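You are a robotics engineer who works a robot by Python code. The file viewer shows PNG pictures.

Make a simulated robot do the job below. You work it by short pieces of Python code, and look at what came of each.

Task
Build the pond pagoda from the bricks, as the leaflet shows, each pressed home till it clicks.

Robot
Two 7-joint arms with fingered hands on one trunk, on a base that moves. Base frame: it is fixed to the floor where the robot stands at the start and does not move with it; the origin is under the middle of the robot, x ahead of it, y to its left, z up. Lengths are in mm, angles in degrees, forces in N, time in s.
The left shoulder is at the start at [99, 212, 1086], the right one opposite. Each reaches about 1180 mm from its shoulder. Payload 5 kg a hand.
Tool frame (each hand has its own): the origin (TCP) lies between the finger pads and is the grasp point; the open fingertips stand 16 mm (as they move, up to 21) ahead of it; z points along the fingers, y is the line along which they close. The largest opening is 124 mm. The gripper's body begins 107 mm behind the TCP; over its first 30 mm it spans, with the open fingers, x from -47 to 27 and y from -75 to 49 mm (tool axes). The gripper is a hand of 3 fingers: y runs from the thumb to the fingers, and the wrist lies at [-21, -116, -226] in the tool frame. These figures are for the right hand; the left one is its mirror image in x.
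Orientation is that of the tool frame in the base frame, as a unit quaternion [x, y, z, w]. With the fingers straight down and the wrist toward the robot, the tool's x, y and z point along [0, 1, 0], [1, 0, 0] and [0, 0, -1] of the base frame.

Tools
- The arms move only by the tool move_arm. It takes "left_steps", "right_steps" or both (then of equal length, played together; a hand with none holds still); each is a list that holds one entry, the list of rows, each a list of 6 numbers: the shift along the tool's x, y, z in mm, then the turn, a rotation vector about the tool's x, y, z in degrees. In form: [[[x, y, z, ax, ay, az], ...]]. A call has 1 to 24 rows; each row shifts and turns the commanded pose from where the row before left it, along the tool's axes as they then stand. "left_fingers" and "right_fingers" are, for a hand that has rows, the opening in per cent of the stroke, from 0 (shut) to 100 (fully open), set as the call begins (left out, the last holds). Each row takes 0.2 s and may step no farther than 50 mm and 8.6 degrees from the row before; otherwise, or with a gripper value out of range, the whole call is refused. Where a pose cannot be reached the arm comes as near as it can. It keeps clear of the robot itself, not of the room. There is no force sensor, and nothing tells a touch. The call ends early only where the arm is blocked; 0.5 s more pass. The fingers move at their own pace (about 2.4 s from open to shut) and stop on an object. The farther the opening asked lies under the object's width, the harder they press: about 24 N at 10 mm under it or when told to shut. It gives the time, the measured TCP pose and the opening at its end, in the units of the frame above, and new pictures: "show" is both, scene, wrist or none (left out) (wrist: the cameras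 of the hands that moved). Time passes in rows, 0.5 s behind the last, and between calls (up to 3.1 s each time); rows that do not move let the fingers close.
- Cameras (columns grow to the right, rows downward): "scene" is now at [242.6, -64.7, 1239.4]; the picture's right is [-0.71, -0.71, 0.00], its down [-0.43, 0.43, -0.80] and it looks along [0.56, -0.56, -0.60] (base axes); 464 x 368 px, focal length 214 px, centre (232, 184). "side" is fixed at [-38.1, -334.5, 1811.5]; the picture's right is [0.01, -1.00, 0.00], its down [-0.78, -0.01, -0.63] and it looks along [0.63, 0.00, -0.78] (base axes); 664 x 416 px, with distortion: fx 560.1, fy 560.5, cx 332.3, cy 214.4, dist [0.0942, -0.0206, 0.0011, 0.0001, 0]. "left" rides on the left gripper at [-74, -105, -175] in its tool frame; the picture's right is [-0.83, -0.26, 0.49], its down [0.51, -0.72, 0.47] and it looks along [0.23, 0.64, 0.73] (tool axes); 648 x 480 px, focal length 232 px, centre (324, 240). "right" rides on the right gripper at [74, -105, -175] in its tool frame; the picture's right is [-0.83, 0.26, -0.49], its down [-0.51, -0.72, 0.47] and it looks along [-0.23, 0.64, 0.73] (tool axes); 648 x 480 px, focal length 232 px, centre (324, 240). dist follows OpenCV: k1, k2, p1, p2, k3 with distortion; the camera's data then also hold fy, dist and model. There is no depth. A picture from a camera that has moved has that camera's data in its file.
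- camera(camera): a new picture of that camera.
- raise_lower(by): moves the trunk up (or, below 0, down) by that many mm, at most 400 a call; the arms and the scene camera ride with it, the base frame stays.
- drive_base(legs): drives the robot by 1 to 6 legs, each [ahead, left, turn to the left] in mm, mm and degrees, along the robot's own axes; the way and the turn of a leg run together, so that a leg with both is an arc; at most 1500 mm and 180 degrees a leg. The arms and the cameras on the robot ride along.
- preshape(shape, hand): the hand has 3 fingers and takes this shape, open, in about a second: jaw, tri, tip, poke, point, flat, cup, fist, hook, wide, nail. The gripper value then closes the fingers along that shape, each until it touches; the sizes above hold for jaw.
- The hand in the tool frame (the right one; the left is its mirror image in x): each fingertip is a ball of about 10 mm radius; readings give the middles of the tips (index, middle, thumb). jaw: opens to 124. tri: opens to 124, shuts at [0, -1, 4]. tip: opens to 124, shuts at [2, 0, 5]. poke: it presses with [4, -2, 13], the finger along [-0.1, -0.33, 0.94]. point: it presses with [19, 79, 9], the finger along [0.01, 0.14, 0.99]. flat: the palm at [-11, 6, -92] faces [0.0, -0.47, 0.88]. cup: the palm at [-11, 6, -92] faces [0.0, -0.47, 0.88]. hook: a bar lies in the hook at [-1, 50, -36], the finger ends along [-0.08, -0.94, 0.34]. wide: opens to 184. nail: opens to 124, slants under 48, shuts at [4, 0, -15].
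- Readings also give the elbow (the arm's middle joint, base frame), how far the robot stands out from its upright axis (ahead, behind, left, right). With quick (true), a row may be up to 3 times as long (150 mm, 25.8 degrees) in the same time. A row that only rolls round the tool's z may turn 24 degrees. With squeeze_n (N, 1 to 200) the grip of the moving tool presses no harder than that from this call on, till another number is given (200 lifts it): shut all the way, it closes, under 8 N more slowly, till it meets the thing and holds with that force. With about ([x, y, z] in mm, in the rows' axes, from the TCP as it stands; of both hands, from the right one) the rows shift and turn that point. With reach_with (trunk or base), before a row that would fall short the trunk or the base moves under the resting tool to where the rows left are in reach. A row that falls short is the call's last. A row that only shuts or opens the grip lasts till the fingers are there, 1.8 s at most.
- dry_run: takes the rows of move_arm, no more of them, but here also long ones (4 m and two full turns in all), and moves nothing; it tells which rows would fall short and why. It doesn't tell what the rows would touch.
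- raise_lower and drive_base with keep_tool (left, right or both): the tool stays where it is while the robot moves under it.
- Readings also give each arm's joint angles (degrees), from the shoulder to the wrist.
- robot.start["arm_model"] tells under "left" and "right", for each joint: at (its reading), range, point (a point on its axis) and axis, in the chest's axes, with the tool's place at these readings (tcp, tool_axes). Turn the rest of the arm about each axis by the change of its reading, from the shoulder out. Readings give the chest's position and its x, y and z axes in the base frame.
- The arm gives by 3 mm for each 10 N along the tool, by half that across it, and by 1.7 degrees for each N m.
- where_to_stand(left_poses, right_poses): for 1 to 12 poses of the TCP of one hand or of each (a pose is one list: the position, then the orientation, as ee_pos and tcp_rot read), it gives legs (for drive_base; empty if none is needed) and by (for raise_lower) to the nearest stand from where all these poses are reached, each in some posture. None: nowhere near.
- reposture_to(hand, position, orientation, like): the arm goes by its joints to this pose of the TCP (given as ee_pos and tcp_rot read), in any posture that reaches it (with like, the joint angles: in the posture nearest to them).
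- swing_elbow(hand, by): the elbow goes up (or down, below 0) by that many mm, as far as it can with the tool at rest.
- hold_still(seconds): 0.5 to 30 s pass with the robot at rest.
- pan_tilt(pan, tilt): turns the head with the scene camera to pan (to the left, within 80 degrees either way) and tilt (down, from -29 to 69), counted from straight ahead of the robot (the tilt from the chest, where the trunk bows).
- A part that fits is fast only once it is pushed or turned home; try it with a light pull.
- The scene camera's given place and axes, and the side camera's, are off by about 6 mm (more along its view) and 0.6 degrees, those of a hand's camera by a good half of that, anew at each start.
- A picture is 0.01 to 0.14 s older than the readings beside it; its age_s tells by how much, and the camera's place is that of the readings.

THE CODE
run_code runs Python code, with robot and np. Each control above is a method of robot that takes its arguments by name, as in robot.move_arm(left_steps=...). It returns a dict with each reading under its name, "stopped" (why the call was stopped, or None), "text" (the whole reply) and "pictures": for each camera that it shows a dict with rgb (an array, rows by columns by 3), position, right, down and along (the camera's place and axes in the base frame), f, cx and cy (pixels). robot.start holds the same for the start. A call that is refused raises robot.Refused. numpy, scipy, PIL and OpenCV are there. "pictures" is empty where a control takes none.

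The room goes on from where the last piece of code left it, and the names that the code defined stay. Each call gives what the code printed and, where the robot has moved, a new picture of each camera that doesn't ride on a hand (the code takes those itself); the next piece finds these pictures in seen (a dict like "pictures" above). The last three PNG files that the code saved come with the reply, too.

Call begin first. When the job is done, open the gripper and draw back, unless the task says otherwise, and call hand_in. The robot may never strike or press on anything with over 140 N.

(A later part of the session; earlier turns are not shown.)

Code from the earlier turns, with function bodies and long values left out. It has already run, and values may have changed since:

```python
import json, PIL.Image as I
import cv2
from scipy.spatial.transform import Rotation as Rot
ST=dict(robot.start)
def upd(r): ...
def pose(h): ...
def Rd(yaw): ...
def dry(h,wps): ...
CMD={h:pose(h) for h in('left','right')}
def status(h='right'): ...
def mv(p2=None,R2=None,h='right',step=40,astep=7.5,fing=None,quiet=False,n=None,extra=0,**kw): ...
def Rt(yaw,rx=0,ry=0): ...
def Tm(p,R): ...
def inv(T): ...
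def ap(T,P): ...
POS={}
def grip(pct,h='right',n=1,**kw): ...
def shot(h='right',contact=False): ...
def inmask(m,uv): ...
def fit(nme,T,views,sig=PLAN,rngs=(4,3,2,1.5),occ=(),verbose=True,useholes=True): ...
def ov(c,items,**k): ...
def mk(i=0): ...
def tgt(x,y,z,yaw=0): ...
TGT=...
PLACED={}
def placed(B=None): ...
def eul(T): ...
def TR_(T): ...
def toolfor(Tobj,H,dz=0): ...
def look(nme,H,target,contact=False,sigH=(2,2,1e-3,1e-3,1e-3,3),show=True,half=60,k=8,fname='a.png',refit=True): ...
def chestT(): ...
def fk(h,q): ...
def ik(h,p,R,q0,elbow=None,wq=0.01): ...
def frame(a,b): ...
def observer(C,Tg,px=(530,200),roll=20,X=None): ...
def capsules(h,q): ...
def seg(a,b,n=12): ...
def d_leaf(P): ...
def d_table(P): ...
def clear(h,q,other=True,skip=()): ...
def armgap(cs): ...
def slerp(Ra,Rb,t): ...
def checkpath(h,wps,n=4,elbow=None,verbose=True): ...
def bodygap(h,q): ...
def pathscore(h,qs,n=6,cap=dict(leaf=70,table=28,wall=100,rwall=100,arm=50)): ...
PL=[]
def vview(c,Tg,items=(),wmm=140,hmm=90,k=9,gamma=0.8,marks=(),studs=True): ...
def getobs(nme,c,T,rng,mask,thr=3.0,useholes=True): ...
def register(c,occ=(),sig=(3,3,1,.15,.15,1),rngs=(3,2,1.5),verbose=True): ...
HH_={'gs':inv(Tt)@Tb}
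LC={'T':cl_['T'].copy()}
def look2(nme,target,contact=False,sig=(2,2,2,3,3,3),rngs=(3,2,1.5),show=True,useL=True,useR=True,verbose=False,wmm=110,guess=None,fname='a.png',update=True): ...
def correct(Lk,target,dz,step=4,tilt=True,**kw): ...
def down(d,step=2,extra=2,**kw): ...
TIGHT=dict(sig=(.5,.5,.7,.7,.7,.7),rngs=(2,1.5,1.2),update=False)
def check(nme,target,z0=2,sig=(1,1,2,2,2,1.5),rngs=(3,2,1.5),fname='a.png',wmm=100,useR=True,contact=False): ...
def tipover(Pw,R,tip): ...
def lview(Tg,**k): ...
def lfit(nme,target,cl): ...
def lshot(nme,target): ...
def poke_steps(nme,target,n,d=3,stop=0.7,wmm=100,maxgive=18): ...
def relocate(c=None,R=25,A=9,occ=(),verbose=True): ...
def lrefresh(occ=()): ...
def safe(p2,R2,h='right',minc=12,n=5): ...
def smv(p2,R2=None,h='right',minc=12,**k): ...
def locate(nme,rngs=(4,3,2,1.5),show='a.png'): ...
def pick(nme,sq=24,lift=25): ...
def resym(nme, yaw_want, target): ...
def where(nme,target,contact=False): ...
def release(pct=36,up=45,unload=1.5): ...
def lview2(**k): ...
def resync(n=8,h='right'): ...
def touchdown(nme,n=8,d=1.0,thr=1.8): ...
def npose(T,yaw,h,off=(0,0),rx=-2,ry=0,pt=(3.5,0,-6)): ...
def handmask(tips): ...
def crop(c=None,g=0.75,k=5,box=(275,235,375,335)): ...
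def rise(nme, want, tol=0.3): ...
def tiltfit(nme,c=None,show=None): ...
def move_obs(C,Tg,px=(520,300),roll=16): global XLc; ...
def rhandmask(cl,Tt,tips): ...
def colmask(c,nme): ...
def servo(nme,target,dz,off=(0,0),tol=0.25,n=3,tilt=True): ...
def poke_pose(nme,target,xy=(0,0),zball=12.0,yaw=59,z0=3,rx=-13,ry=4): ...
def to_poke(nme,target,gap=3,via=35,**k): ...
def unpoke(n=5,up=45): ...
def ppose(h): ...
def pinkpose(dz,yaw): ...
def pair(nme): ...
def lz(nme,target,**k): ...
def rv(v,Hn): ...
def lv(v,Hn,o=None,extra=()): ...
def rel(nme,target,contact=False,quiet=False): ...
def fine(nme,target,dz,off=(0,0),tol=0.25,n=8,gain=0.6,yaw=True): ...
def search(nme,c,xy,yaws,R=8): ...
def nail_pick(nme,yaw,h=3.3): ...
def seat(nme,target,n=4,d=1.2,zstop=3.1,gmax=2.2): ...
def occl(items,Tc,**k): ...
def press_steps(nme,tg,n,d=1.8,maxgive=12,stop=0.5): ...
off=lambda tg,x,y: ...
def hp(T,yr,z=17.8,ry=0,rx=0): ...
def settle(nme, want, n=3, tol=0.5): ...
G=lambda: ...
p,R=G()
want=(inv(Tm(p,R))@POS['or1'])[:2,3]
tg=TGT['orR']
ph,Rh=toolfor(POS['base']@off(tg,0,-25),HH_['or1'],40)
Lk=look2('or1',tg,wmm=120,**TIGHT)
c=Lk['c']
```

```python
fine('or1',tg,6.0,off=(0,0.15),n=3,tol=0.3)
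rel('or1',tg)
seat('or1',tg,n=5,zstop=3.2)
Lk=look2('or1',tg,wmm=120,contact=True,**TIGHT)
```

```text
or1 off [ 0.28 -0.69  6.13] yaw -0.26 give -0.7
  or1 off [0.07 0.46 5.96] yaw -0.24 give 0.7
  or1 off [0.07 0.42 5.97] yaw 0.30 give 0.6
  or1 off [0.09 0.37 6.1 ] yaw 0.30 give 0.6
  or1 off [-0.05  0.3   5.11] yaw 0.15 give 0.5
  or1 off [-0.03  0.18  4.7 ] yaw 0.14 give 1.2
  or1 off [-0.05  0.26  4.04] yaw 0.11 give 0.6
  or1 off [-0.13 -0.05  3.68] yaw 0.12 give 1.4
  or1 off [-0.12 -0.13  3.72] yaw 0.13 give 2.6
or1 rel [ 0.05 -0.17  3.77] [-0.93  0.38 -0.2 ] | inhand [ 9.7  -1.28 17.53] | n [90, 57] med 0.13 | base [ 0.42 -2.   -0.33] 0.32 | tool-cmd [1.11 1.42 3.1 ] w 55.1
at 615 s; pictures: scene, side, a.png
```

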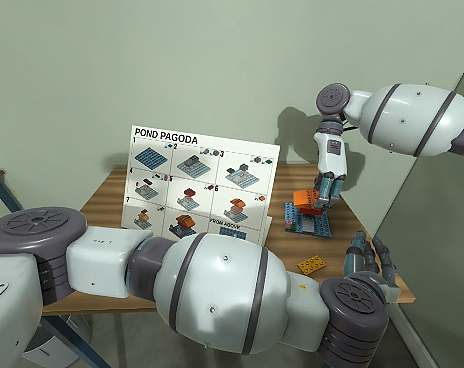

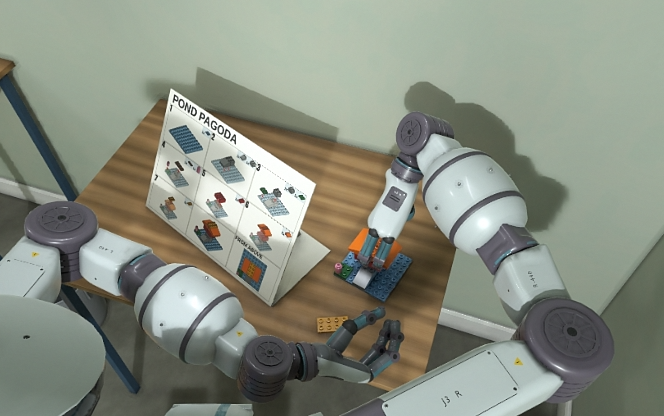

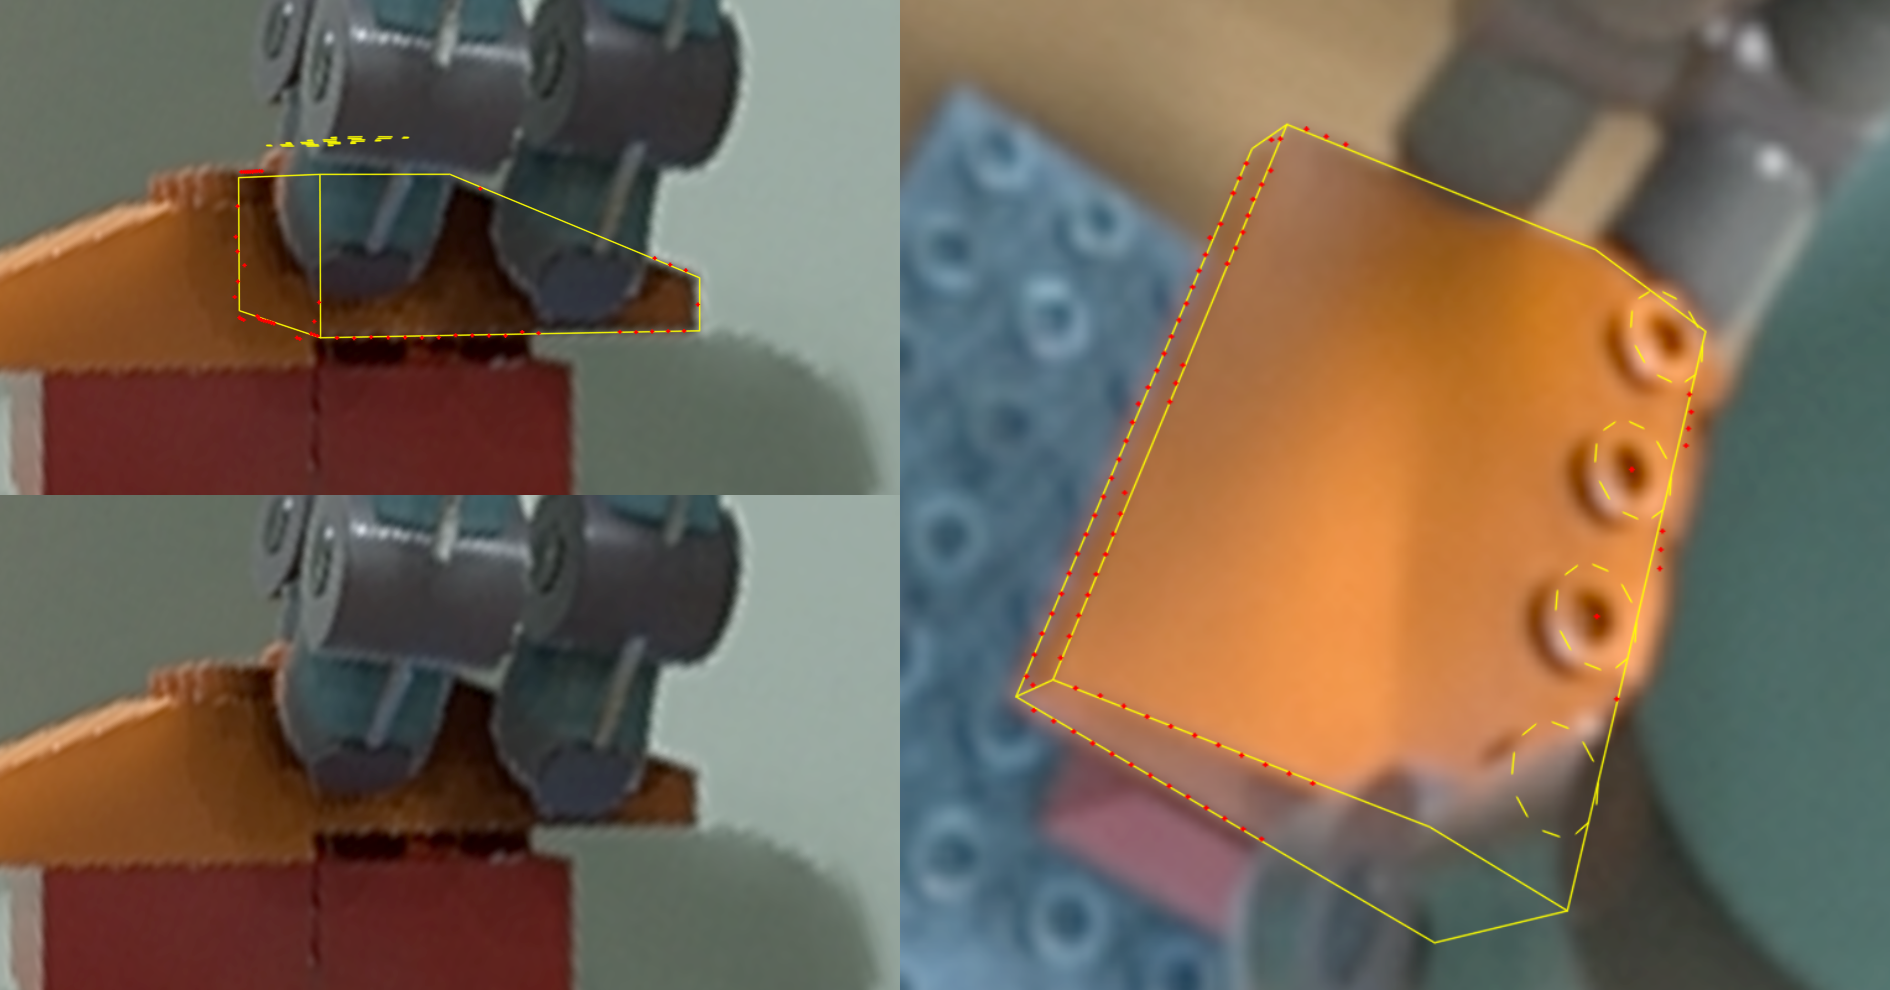

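```python
grip(0,n=1,squeeze_n=30)
press_steps('or1',tg,7,d=1.7,maxgive=11,stop=-0.2)
```

```text
or1 off [-0.15 -0.26  3.15] yaw 0.06 give 3.8
   w 55.2
  or1 off [-0.27 -0.32  2.9 ] yaw 0.07 give 5.3
   w 55.2
  or1 off [-0.39 -0.18  2.57] yaw 0.03 give 6.7
   w 55.3
  or1 off [-0.48 -0.45  2.33] yaw 0.04 give 8.4
   w 55.7
  or1 off [-0.43 -0.16  1.98] yaw 0.02 give 9.9
   w 56.2
  or1 off [-0.49 -0.41  1.64] yaw 0.00 give 11.3
   w 55.9
at 621 s; pictures: scene, side, a.png
```

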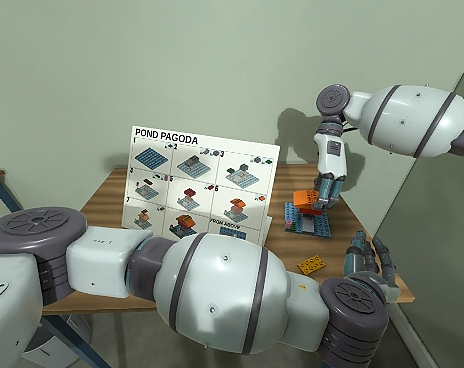

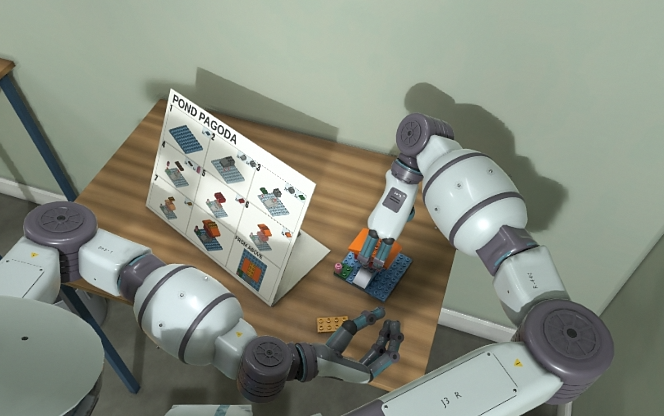

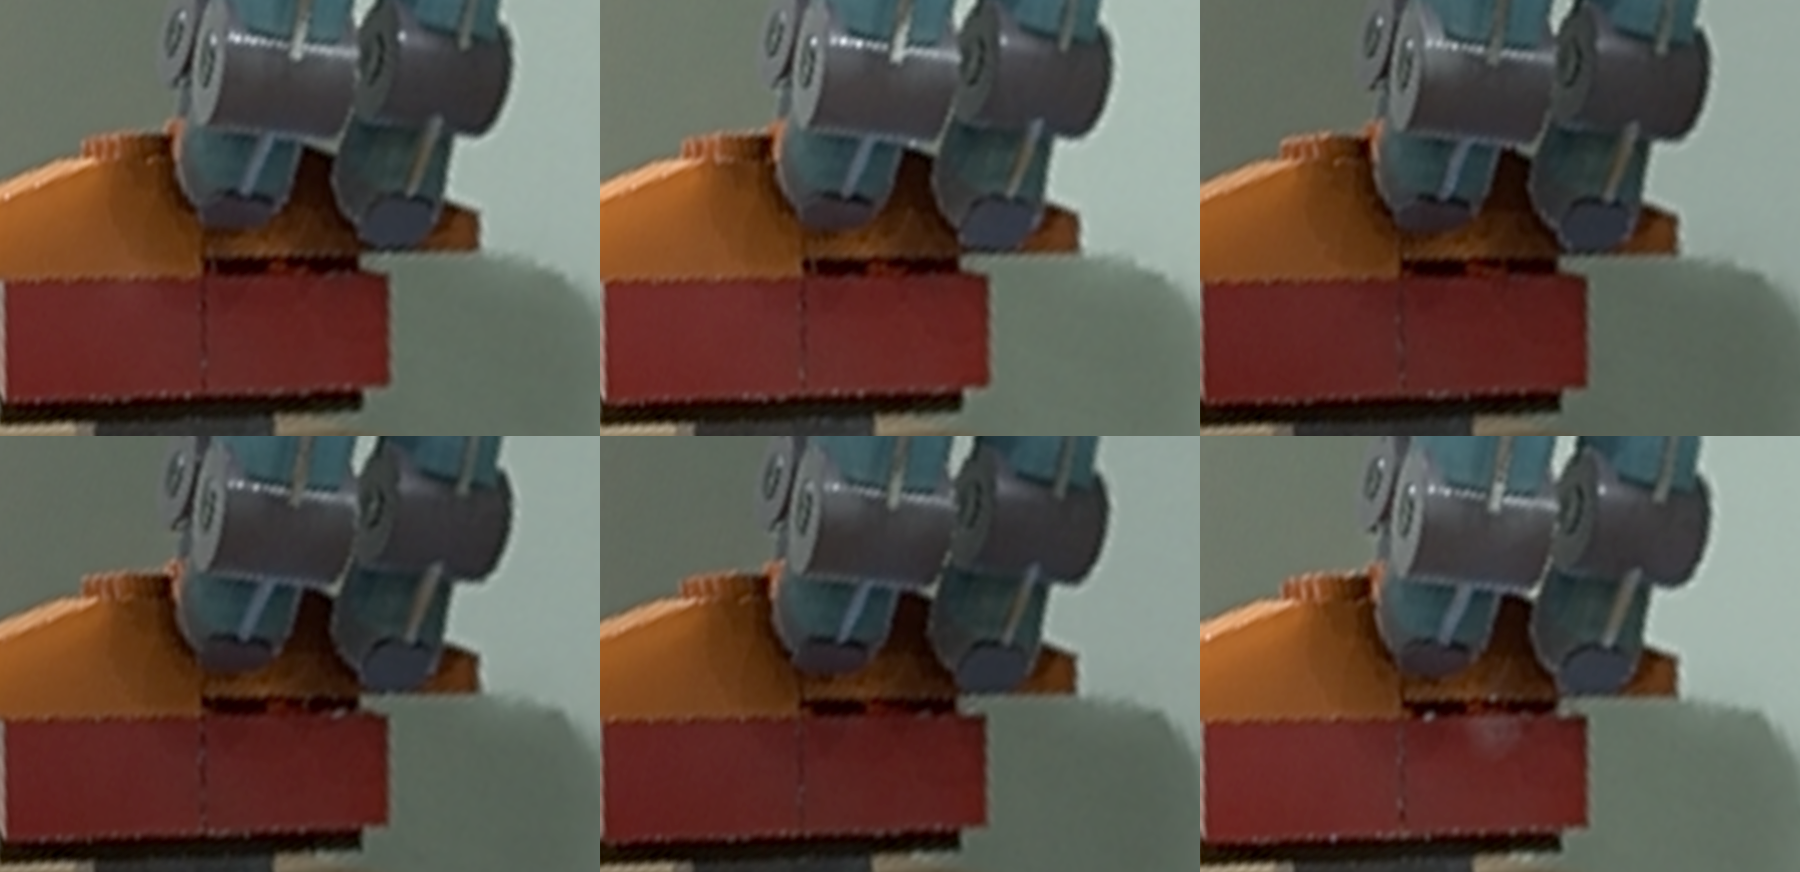

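```python
press_steps('or1',tg,4,d=1.4,maxgive=14,stop=-0.9)
```

```text
or1 off [-0.41 -0.17 -0.84] yaw 0.04 give 9.6
   w 56.6
  or1 off [-0.39 -0.26 -1.15] yaw 0.04 give 10.7
   w 56.6
at 622 s; pictures: scene, side, a.png
```

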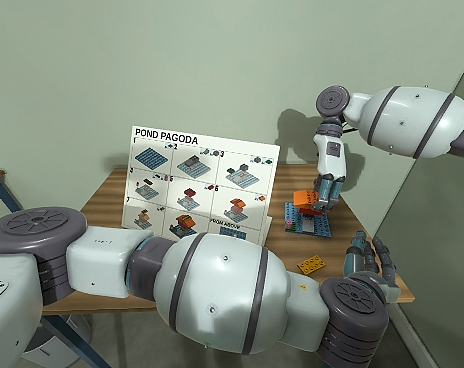

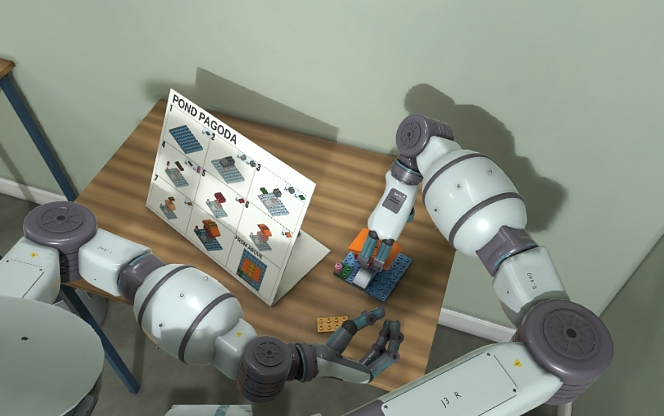

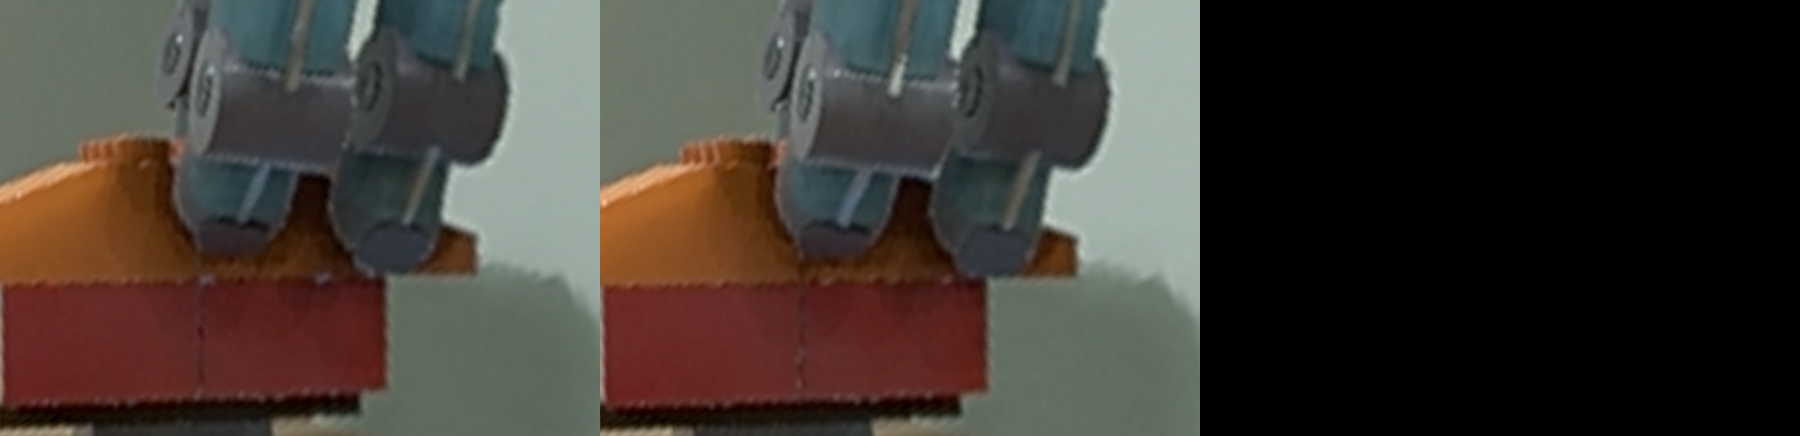

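```python
press_steps('or1',tg,1,d=1.6,maxgive=14,stop=-9)
g=pose('right')[0][2]-CMD['right'][0][2];down(-(g-0.7),step=1.5);grip(63,n=2);mv(CMD['right'][0]+[0,0,14],step=4,quiet=True);smv(CMD['right'][0]+[5,-5,35],step=10)
smv([690,-450,915],Rt(100,0,-4),step=15,astep=4,extra=1)
smv([690,-430,905],Rd(57),step=15,astep=5,extra=1)
occ=[('or1',POS['base']@tg)]
relocate(occ=occ);lrefresh(occ);PLACED['or1']=TGT['orR']
c=shot();register(c);cl=shot('left');cl['T']=LC['T'].copy()
a=vview(cl,ap(POS['base'],[0,0,50]),wmm=170,hmm=120,k=6.5)
b=ov(c,[('or1',POS['base']@TGT['orR']),('or2',POS['base']@TGT['orL'])],gamma=0.8,half=65,k=6)
I.fromarray(np.hstack([a,cv2.resize(b,(a.shape[0],a.shape[0]))])).save('a.png')
```

```text
or1 off [-0.77 -0.35 -1.73] yaw -0.05 give 12.1
   w 56.6
right [ 639.3 -434.1  896.9] elbow [316.1, -639.1, 1078.0] err [0.61 0.81 0.6 ] {'arm': (81, 'fing')}
right [ 691.2 -449.6  915.5] elbow [287.7, -653.5, 1087.8] err [1.2 0.4 0.5] {'leaf': (88, 'fing')}
right [ 689.7 -430.1  905.2] elbow [223.0, -674.9, 1087.0] err [-0.3 -0.1  0.2] {'leaf': (87, 'palm')}
  fit base edges 77 holes 10 med 0.12 dx [ 0.23  0.73 -0.82 -0.02  0.02 -0.57] -> [ 643.34 -415.86  759.98] [ -0.02   0.02 -32.24]
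base moved [-0.75 -1.28  0.  ] 0.43 now [ 643.34 -415.86  760.8 ] -32.24
  fit base edges 67 holes 2 med 0.15 dx [ 0.6   1.58  0.16  0.06  0.03 -0.05] -> [ 644.69 -414.84  760.96] [  0.06   0.03 -32.28]
  fit base edges 77 holes 10 med 0.12 dx [ 0.    0.01 -0.86 -0.02  0.03  0.  ] -> [ 643.35 -415.85  759.94] [ -0.02   0.03 -32.23]
at 635 s; pictures: scene, side, a.png
```

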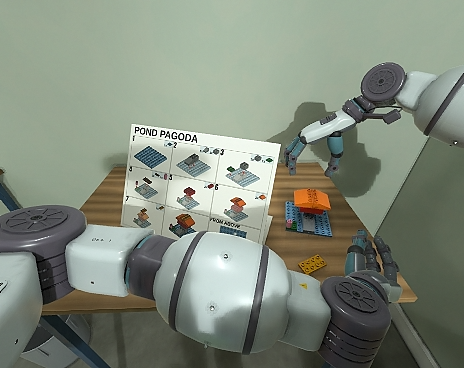

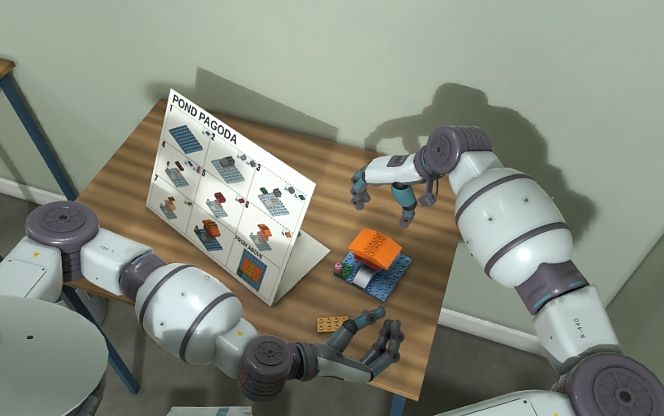

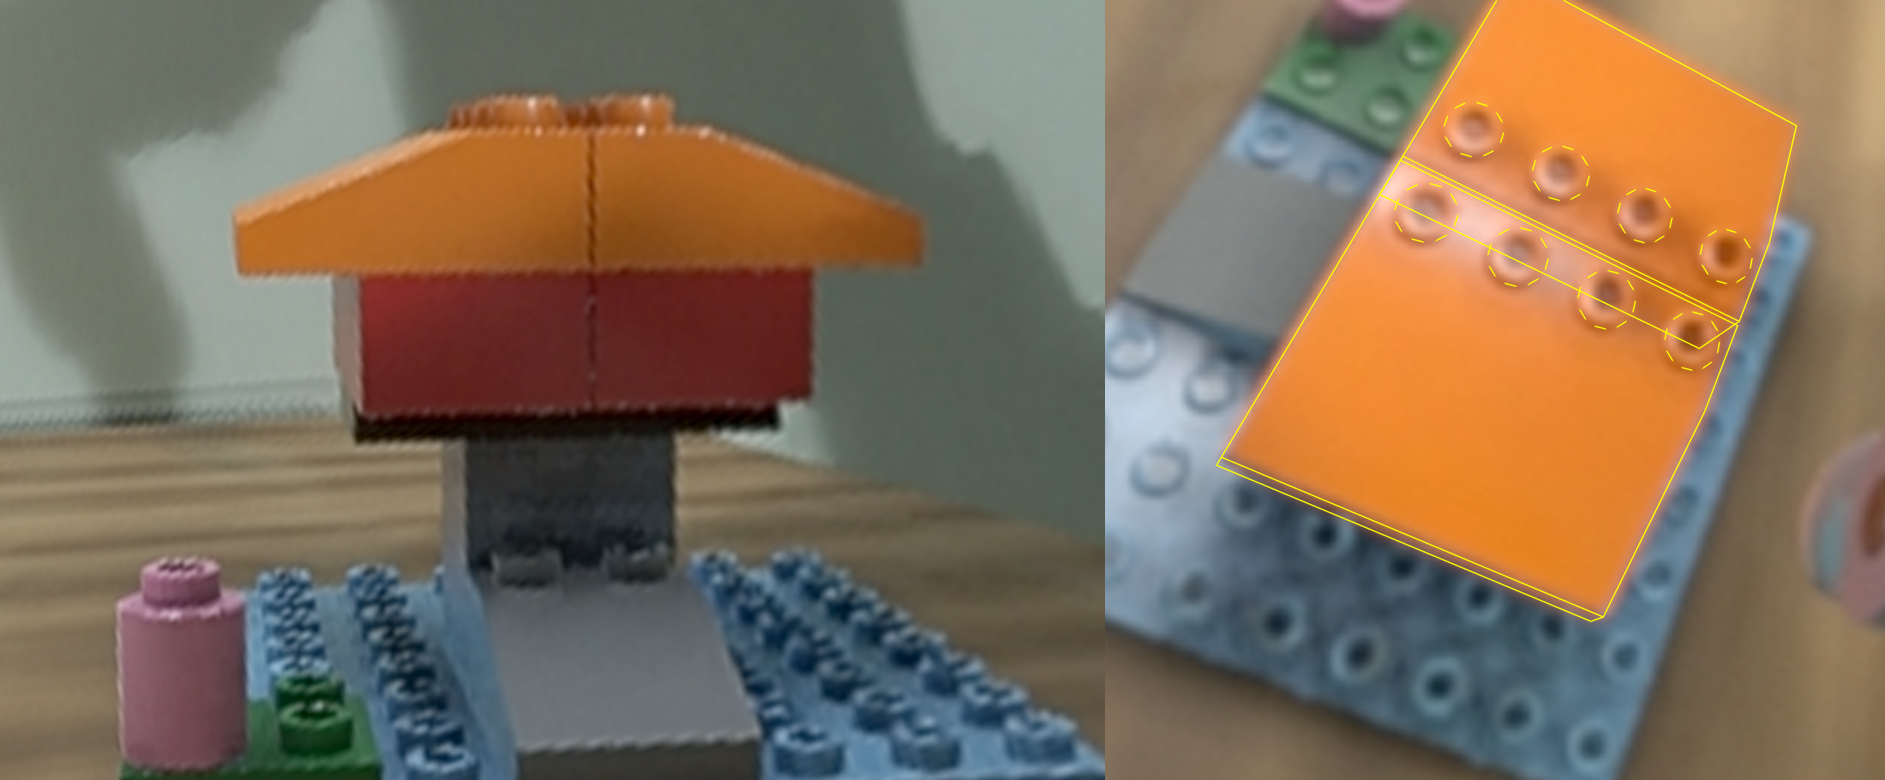

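```python
for i in (10,9,8,7,6,5,4,3): smv(*PL[i],h='left',step=20,astep=4)
py,Ry=npose(POS['yellow'],90,3,pt=(4.2,-1,-6))
print(dry('right',[((600,-470,910),Rd(40)),(py+[10,-20,90],Ry),(py,Ry)])[:1500])
print(ST.get('chest'),[k for k in ST.keys()])
```

```text
left [ 466.4 -416.6  866.4] elbow [563.7, 188.8, 959.5] err [-1.63  0.78  1.4 ] {'table': (61, 'fing')}
left [ 454.7 -381.4  865.9] elbow [562.1, 215.7, 949.2] err [-1.13  2.93  0.9 ] {'table': (66, 'fing')}
left [ 435.8 -349.2  865.7] elbow [554.4, 238.7, 942.7] err [-1.37  1.06  0.7 ] {'table': (72, 'fing')}
left [ 412.8 -314.5  866.1] elbow [548.2, 264.9, 929.9] err [-0.1   0.77  1.1 ] {'table': (78, 'fing')}
left [ 460.2 -271.5  865.5] elbow [526.5, 324.9, 906.3] err [0.69 2.1  0.5 ] {'leaf': (82, 'thumb'), 'table': (82, 'fing')}
left [ 497.9 -227.3  891.8] elbow [511.3, 380.0, 907.8] err [ 0.06 -0.54  0.53] {'leaf': (69, 'thumb')}
left [ 527.9 -176.3  933.6] elbow [494.5, 427.7, 921.0] err [ 1.08 -0.06 -0.32] {'leaf': (77, 'fing')}
left [ 546.8 -122.1  980.7] elbow [470.0, 473.8, 935.5] err [1.25 1.65 1.64] {}
right hand would fall short: row 6, 7, 8, 9 (row 6: joint 4 at its end (1 is at the shoulder); short by 11.0 mm and 2.0 degrees; the last pose is in reach with the trunk moved by 50.0 mm; with reach_with the robot looks for a place from which the rows are in reach)
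right fingertips at the last pose, as now bent (base frame): [[551.0, -315.0, 755.0], [554.0, -340.0, 756.0], [454.0, -337.0, 754.0]]
None ['stopped', 'text', 't', 'left_ee_pos', 'left_tcp_rot', 'left_width', 'left_shape', 'left_fingertips', 'left_joint angles', 'left_elbow', 'right_ee_pos', 'right_tcp_rot', 'right_width', 'right_shape', 'right_fingertips', 'right_joint angles', 'right_elbow', 'trunk travel left (down, up)', 'robot x, y, heading', 'stands out', 'chest position', 'chest axes', 'head pan, tilt', 'pictures', 'arm_model', "left joints allow a turn about the tool's z of", "right joints allow a turn about the tool's z of"]
at 645 s; pictures: scene, side
```

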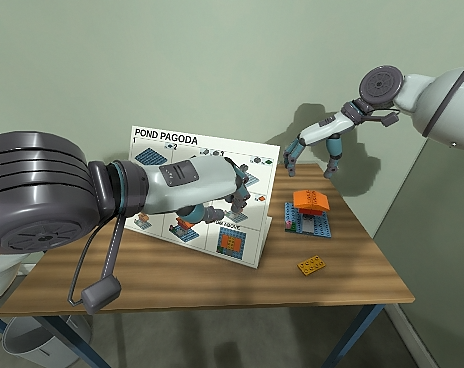

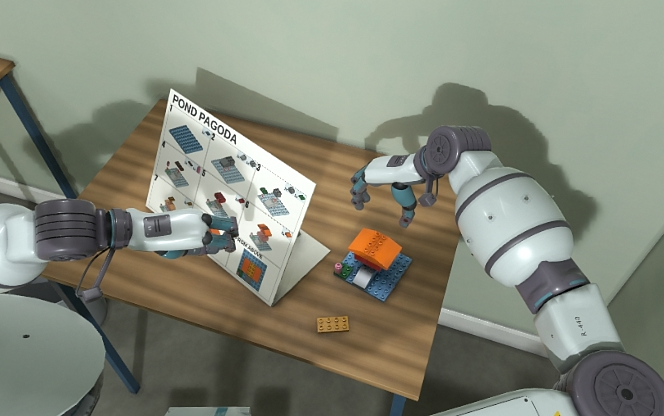

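```python
print(ST['trunk travel left (down, up)'],ST['chest position'],ST['chest axes'],ST['robot x, y, heading'],ST['stands out'])
print(robot.where_to_stand(right_poses=[list(map(float,py))+list(map(float,Rot.from_matrix(Ry).as_quat())),list(map(float,py+[0,0,40]))+list(map(float,Rot.from_matrix(Ry).as_quat()))])['text'])
```

```text
[-275.0, 288.0] [82.7, 0.7, 1097.6] [[0.8071, -0.0001, -0.5904], [0.0001, 1.0, 0.0], [0.5904, 0.0, 0.8071]] [0.4, -2.1, 0.1] [759.0, 297.0, 567.0, 750.0]
legs: []
by: 100.0
at 645 s; pictures: scene, side
```

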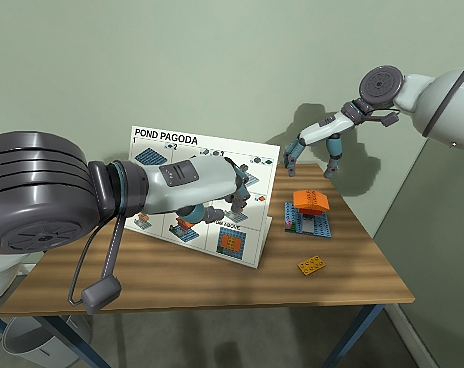

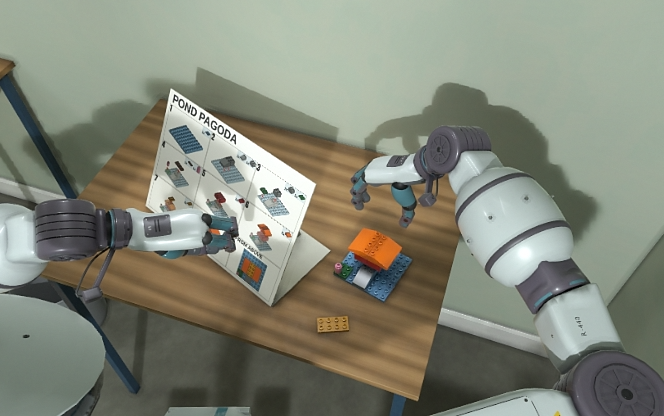

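```python
r=upd(robot.raise_lower(by=130,keep_tool='both'));print(r['stopped'],ST['trunk travel left (down, up)'],ST['chest position'],ST['chest axes'])
status();status('left');print(clear('right',ST['right_joint angles']),clear('left',ST['left_joint angles']))
print(fk('right',ST['right_joint angles'])[0][:3,3])
checkpath('right',[((560,-470,900),Rd(30)),(py+[0,-30,70],Ry),(py,Ry)],n=3)
print(dry('right',[((560,-470,900),Rd(30)),(py+[0,-30,70],Ry),(py,Ry)])[:600])
```

```text
None [-405.0, 158.0] [60.8, -1.2, 1217.4] [[0.8704, 0.0, -0.4924], [0.0, 1.0, 0.0001], [0.4924, -0.0001, 0.8704]]
t648 right [ 689.8 -429.3  904.4] err [-0.2  0.7 -0.6] [ 0.33 -0.1  -0.1 ] w 77.1 q [114.8, 76.3, -93.9, 97.9, 113.6, -52.8, -45.6] elbow [ 223.4 -664.5 1190.8] wall 254
t648 left [ 546.  -123.2  977.4] err [ 0.45  0.55 -1.66] [-0.27 -0.13 -0.3 ] w 13.7 q [85.2, 40.3, -66.7, 134.2, 47.3, -43.8, 3.3] elbow [ 404.6  495.2 1000.6] wall 1410
{'leaf': (89, 'palm'), 'table': (191, 'palm'), 'wall': (244, 'wrist'), 'rwall': (180, 'upper'), 'arm': (236, 'fing')} {'leaf': (112, 'fing'), 'table': (182, 'thumb'), 'wall': (497, 'fing'), 'rwall': (813, 'fing'), 'arm': (236, 'fing')}
[ 690.81 -430.82  903.42]
[ 560. -470.  900.] [114.  96. -96. 120.  90. -43.  -8.] [  60. -692. 1206.] {'leaf': (138, 'fing'), 'table': (188, 'palm'), 'wall': (353, 'fing'), 'rwall': (104, 'upper'), 'arm': (242, 'palm')}
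[ 503.49 -362.49  827.84] [ 110.   93. -107.  139.   33.  -49.   64.] [  89. -692. 1195.] {'leaf': (91, 'fing'), 'table': (116, 'palm'), 'wall': (432, 'fing'), 'rwall': (114, 'upper'), 'arm': (156, 'palm')}
[ 503.49 -332.49  757.84] [ 104.   85. -112.  137.   18.  -49.   77.] [ 148. -686. 1174.] {'leaf': (76, 'fing'), 'table': (46, 'palm'), 'wall': (441, 'fing'), 'rwall': (139, 'upper'), 'arm': (160, 'palm')}
worst {'leaf': (76, 'fing'), 'table': (46, 'palm'), 'wall': (285, 'palm'), 'rwall': (103, 'upper'), 'arm': (155, 'palm')}
every row is in reach
right fingertips at the last pose, as now bent (base frame): [[552.0, -316.0, 756.0], [554.0, -341.0, 757.0], [454.0, -338.0, 754.0]]
at 648 s; pictures: scene, side
```

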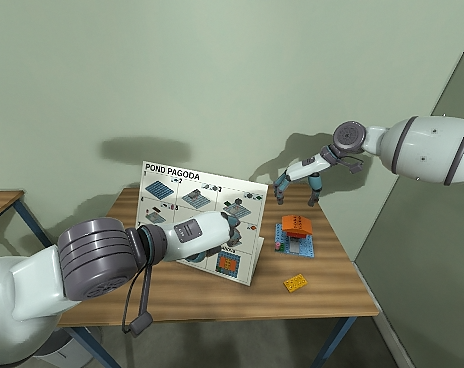

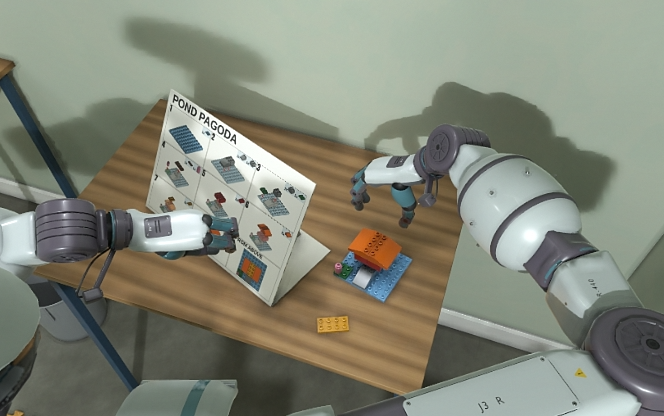

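```python
smv((640,-500,915),Rd(45),step=25);smv((540,-460,890),Rd(25),step=25)
upd(robot.preshape(shape='nail',hand='right'));grip(35,n=3)
smv(py+[0,-30,70],Ry,step=20,extra=1);resync(4)
c=locate('yellow');status();print(ST['right_fingertips'])
```

```text
right [ 640.4 -499.9  915.2] elbow [144.1, -686.6, 1199.3] err [0.4 0.1 0.2] {}
right [ 541.5 -459.2  890.5] elbow [41.5, -687.6, 1214.4] err [1.5 0.8 0.5] {}
right [ 504.3 -362.   828.6] elbow [90.2, -690.7, 1195.0] err [0.81 0.49 0.76] {}
resync [0.6  0.32 0.42] [ 0.17 -0.25 -0.09]
  fit yellow edges 95 holes 8 med 0.15 dx [-1.09 -0.4   0.    0.   -0.   -0.21] -> [ 501.44 -327.36  760.8 ] [  0.    -0.   -85.42]
  in tool [34.61 -2.35 67.5 ]
t656 right [ 504.3 -362.   828.6] err [0.21 0.17 0.35] [-0.01  0.22  0.  ] w 43.1 q [102.7, 92.5, -100.4, 139.2, 32.9, -48.5, 64.1] elbow [  90.2 -690.7 1195. ] wall 186
[[3.0, 31.3, -15.1], [-13.5, -3.4, -56.7], [2.4, -33.4, -15.7]]
at 656 s; pictures: scene, side, a.png
```

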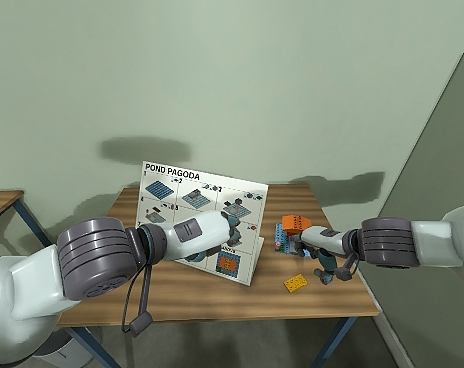

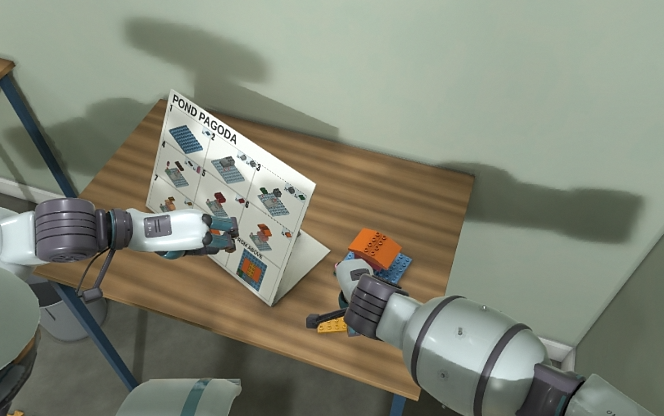

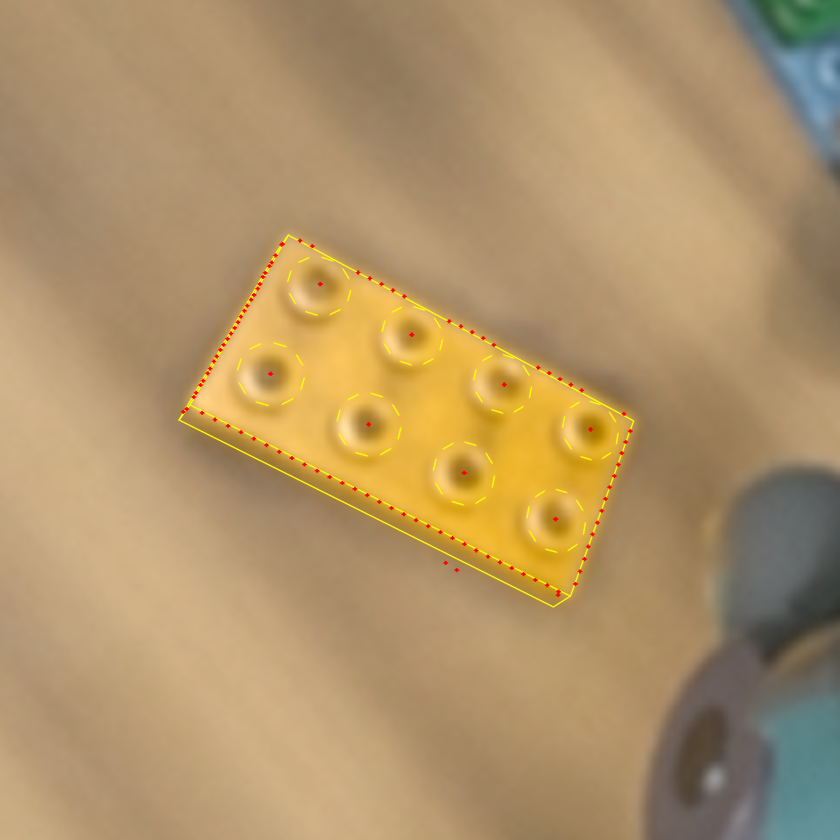

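```python
nail_pick('yellow',90)
c=shot();I.fromarray(ov(c,[('yellow',POS['yellow'])],half=55,k=8,gamma=0.8)).save('a.png');status()
```

```text
right [ 502.4 -330.5  777.4] elbow [136.9, -688.3, 1174.8] err [-0.58  0.95  0.56] {'leaf': (72, 'fing'), 'table': (65, 'palm')}
right [ 502.8 -330.2  759.4] elbow [144.7, -685.5, 1170.4] err [-0.18  1.25  1.56] {'leaf': (75, 'fing'), 'table': (47, 'palm')}
  fit yellow edges 88 holes 5 med 0.20 dx [-0.42  0.81 -0.    0.    0.    0.46] -> [ 502.22 -326.88  760.8 ] [  0.    -0.   -84.96]
  in tool [ 4.13 -0.27 -2.36]
cmd 1.0 went 1.15 height -3.5 meas -4.1 cmdh -4.0
cmd 2.0 went 2.31 height -4.7 meas -3.9 cmdh -5.0
cmd 3.0 went 3.20 height -5.6 meas -6.5 cmdh -6.0
cmd 4.0 went 3.53 height -5.9 meas -6.8 cmdh -7.0
cmd 5.0 went 3.73 height -6.1 meas -6.9 cmdh -8.0
cmd 6.0 went 3.94 height -6.3 meas -7.0 cmdh -9.0
  rose 0.83 meas -6.2
  rose 1.01 meas -5.5
  rose 2.30 meas -3.2
  rose 2.19 meas -3.2
  rose 3.51 meas -3.3
  fit yellow edges 87 holes 5 med 0.21 dx [ 0.14 -0.15 -0.    0.    0.   -0.26] -> [ 502.08 -327.03  760.8 ] [  0.    -0.   -85.22]
  in tool [ 4.24 -0.21 -2.71]
t667 right [ 502.7 -331.   757.5] err [-0.28  0.45 -0.84] [0.15 0.14 0.37] w 44.6 q [95.3, 85.1, -103.3, 136.5, 18.3, -49.2, 76.1] elbow [ 141.2 -683.6 1169.1] wall 209
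at 667 s; pictures: scene, side, a.png
```

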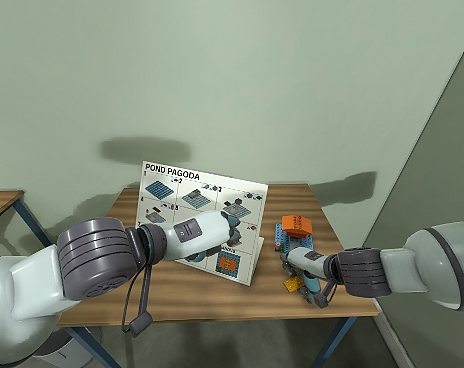

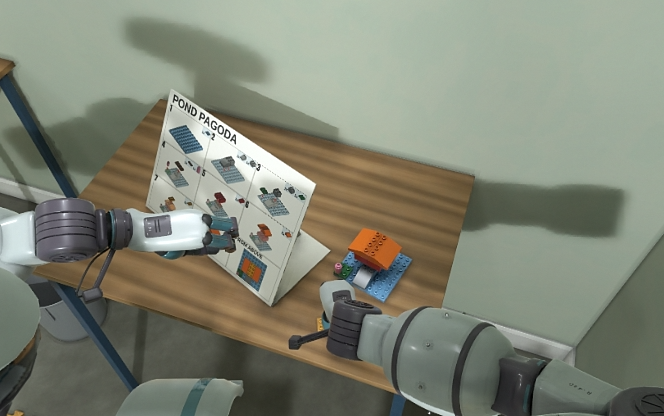

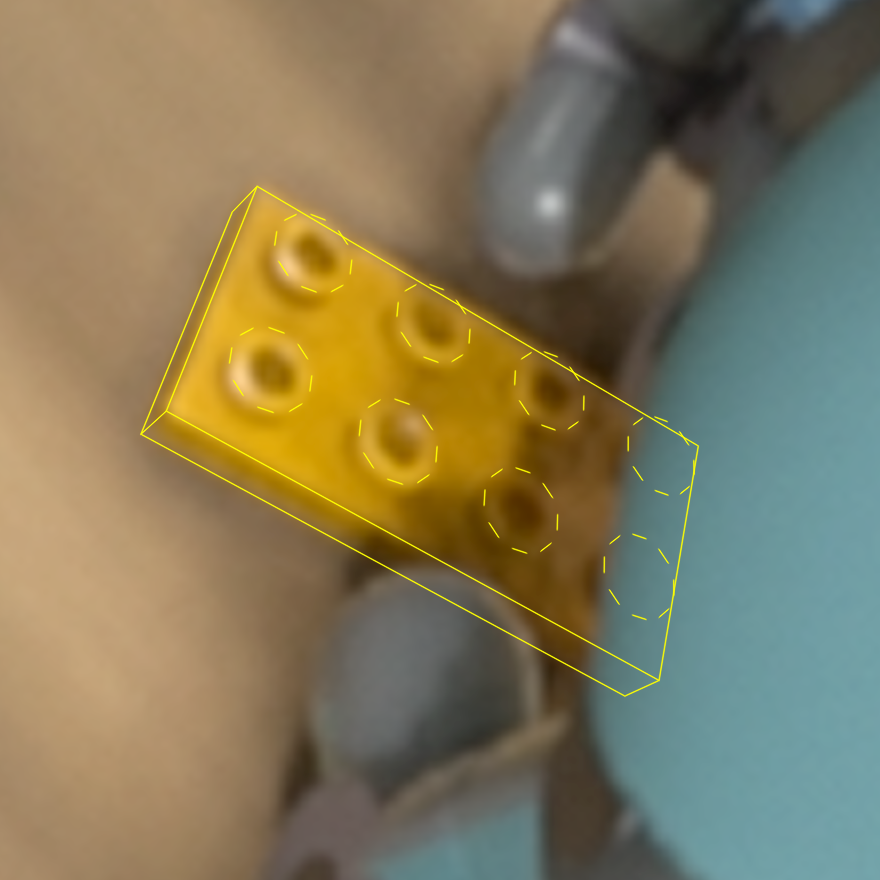

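```python
pick('yellow',sq=5,lift=14)
Hy=tiltfit('yellow',show='a.png')
```

```text
w 23.8 [[4.3, 20.5, -14.8], [-13.4, -3.8, -66.7], [2.6, -25.1, -15.6]]
  fit yellow edges 71 holes 3 med 0.25 dx [ 0.19 -1.8  -0.    0.   -0.   -0.55] -> [ 500.22 -327.42  761.02] [  0.02   0.02 -85.83]
  fit yellow edges 70 holes 2 med 0.30 dx [-0.1  -0.22 -0.    0.   -0.    0.81] -> [ 500.19 -326.6   774.84] [ -0.01   0.01 -84.95]
H [ 4.05 -2.01 -2.77] [ 4.15 -2.23 -2.78] w 23.8
tilt 43 [  1.7   -4.04 -87.76] [ 2.85 -2.06 -2.72] 23.8
at 670 s; pictures: scene, side, p.png, a.png
```

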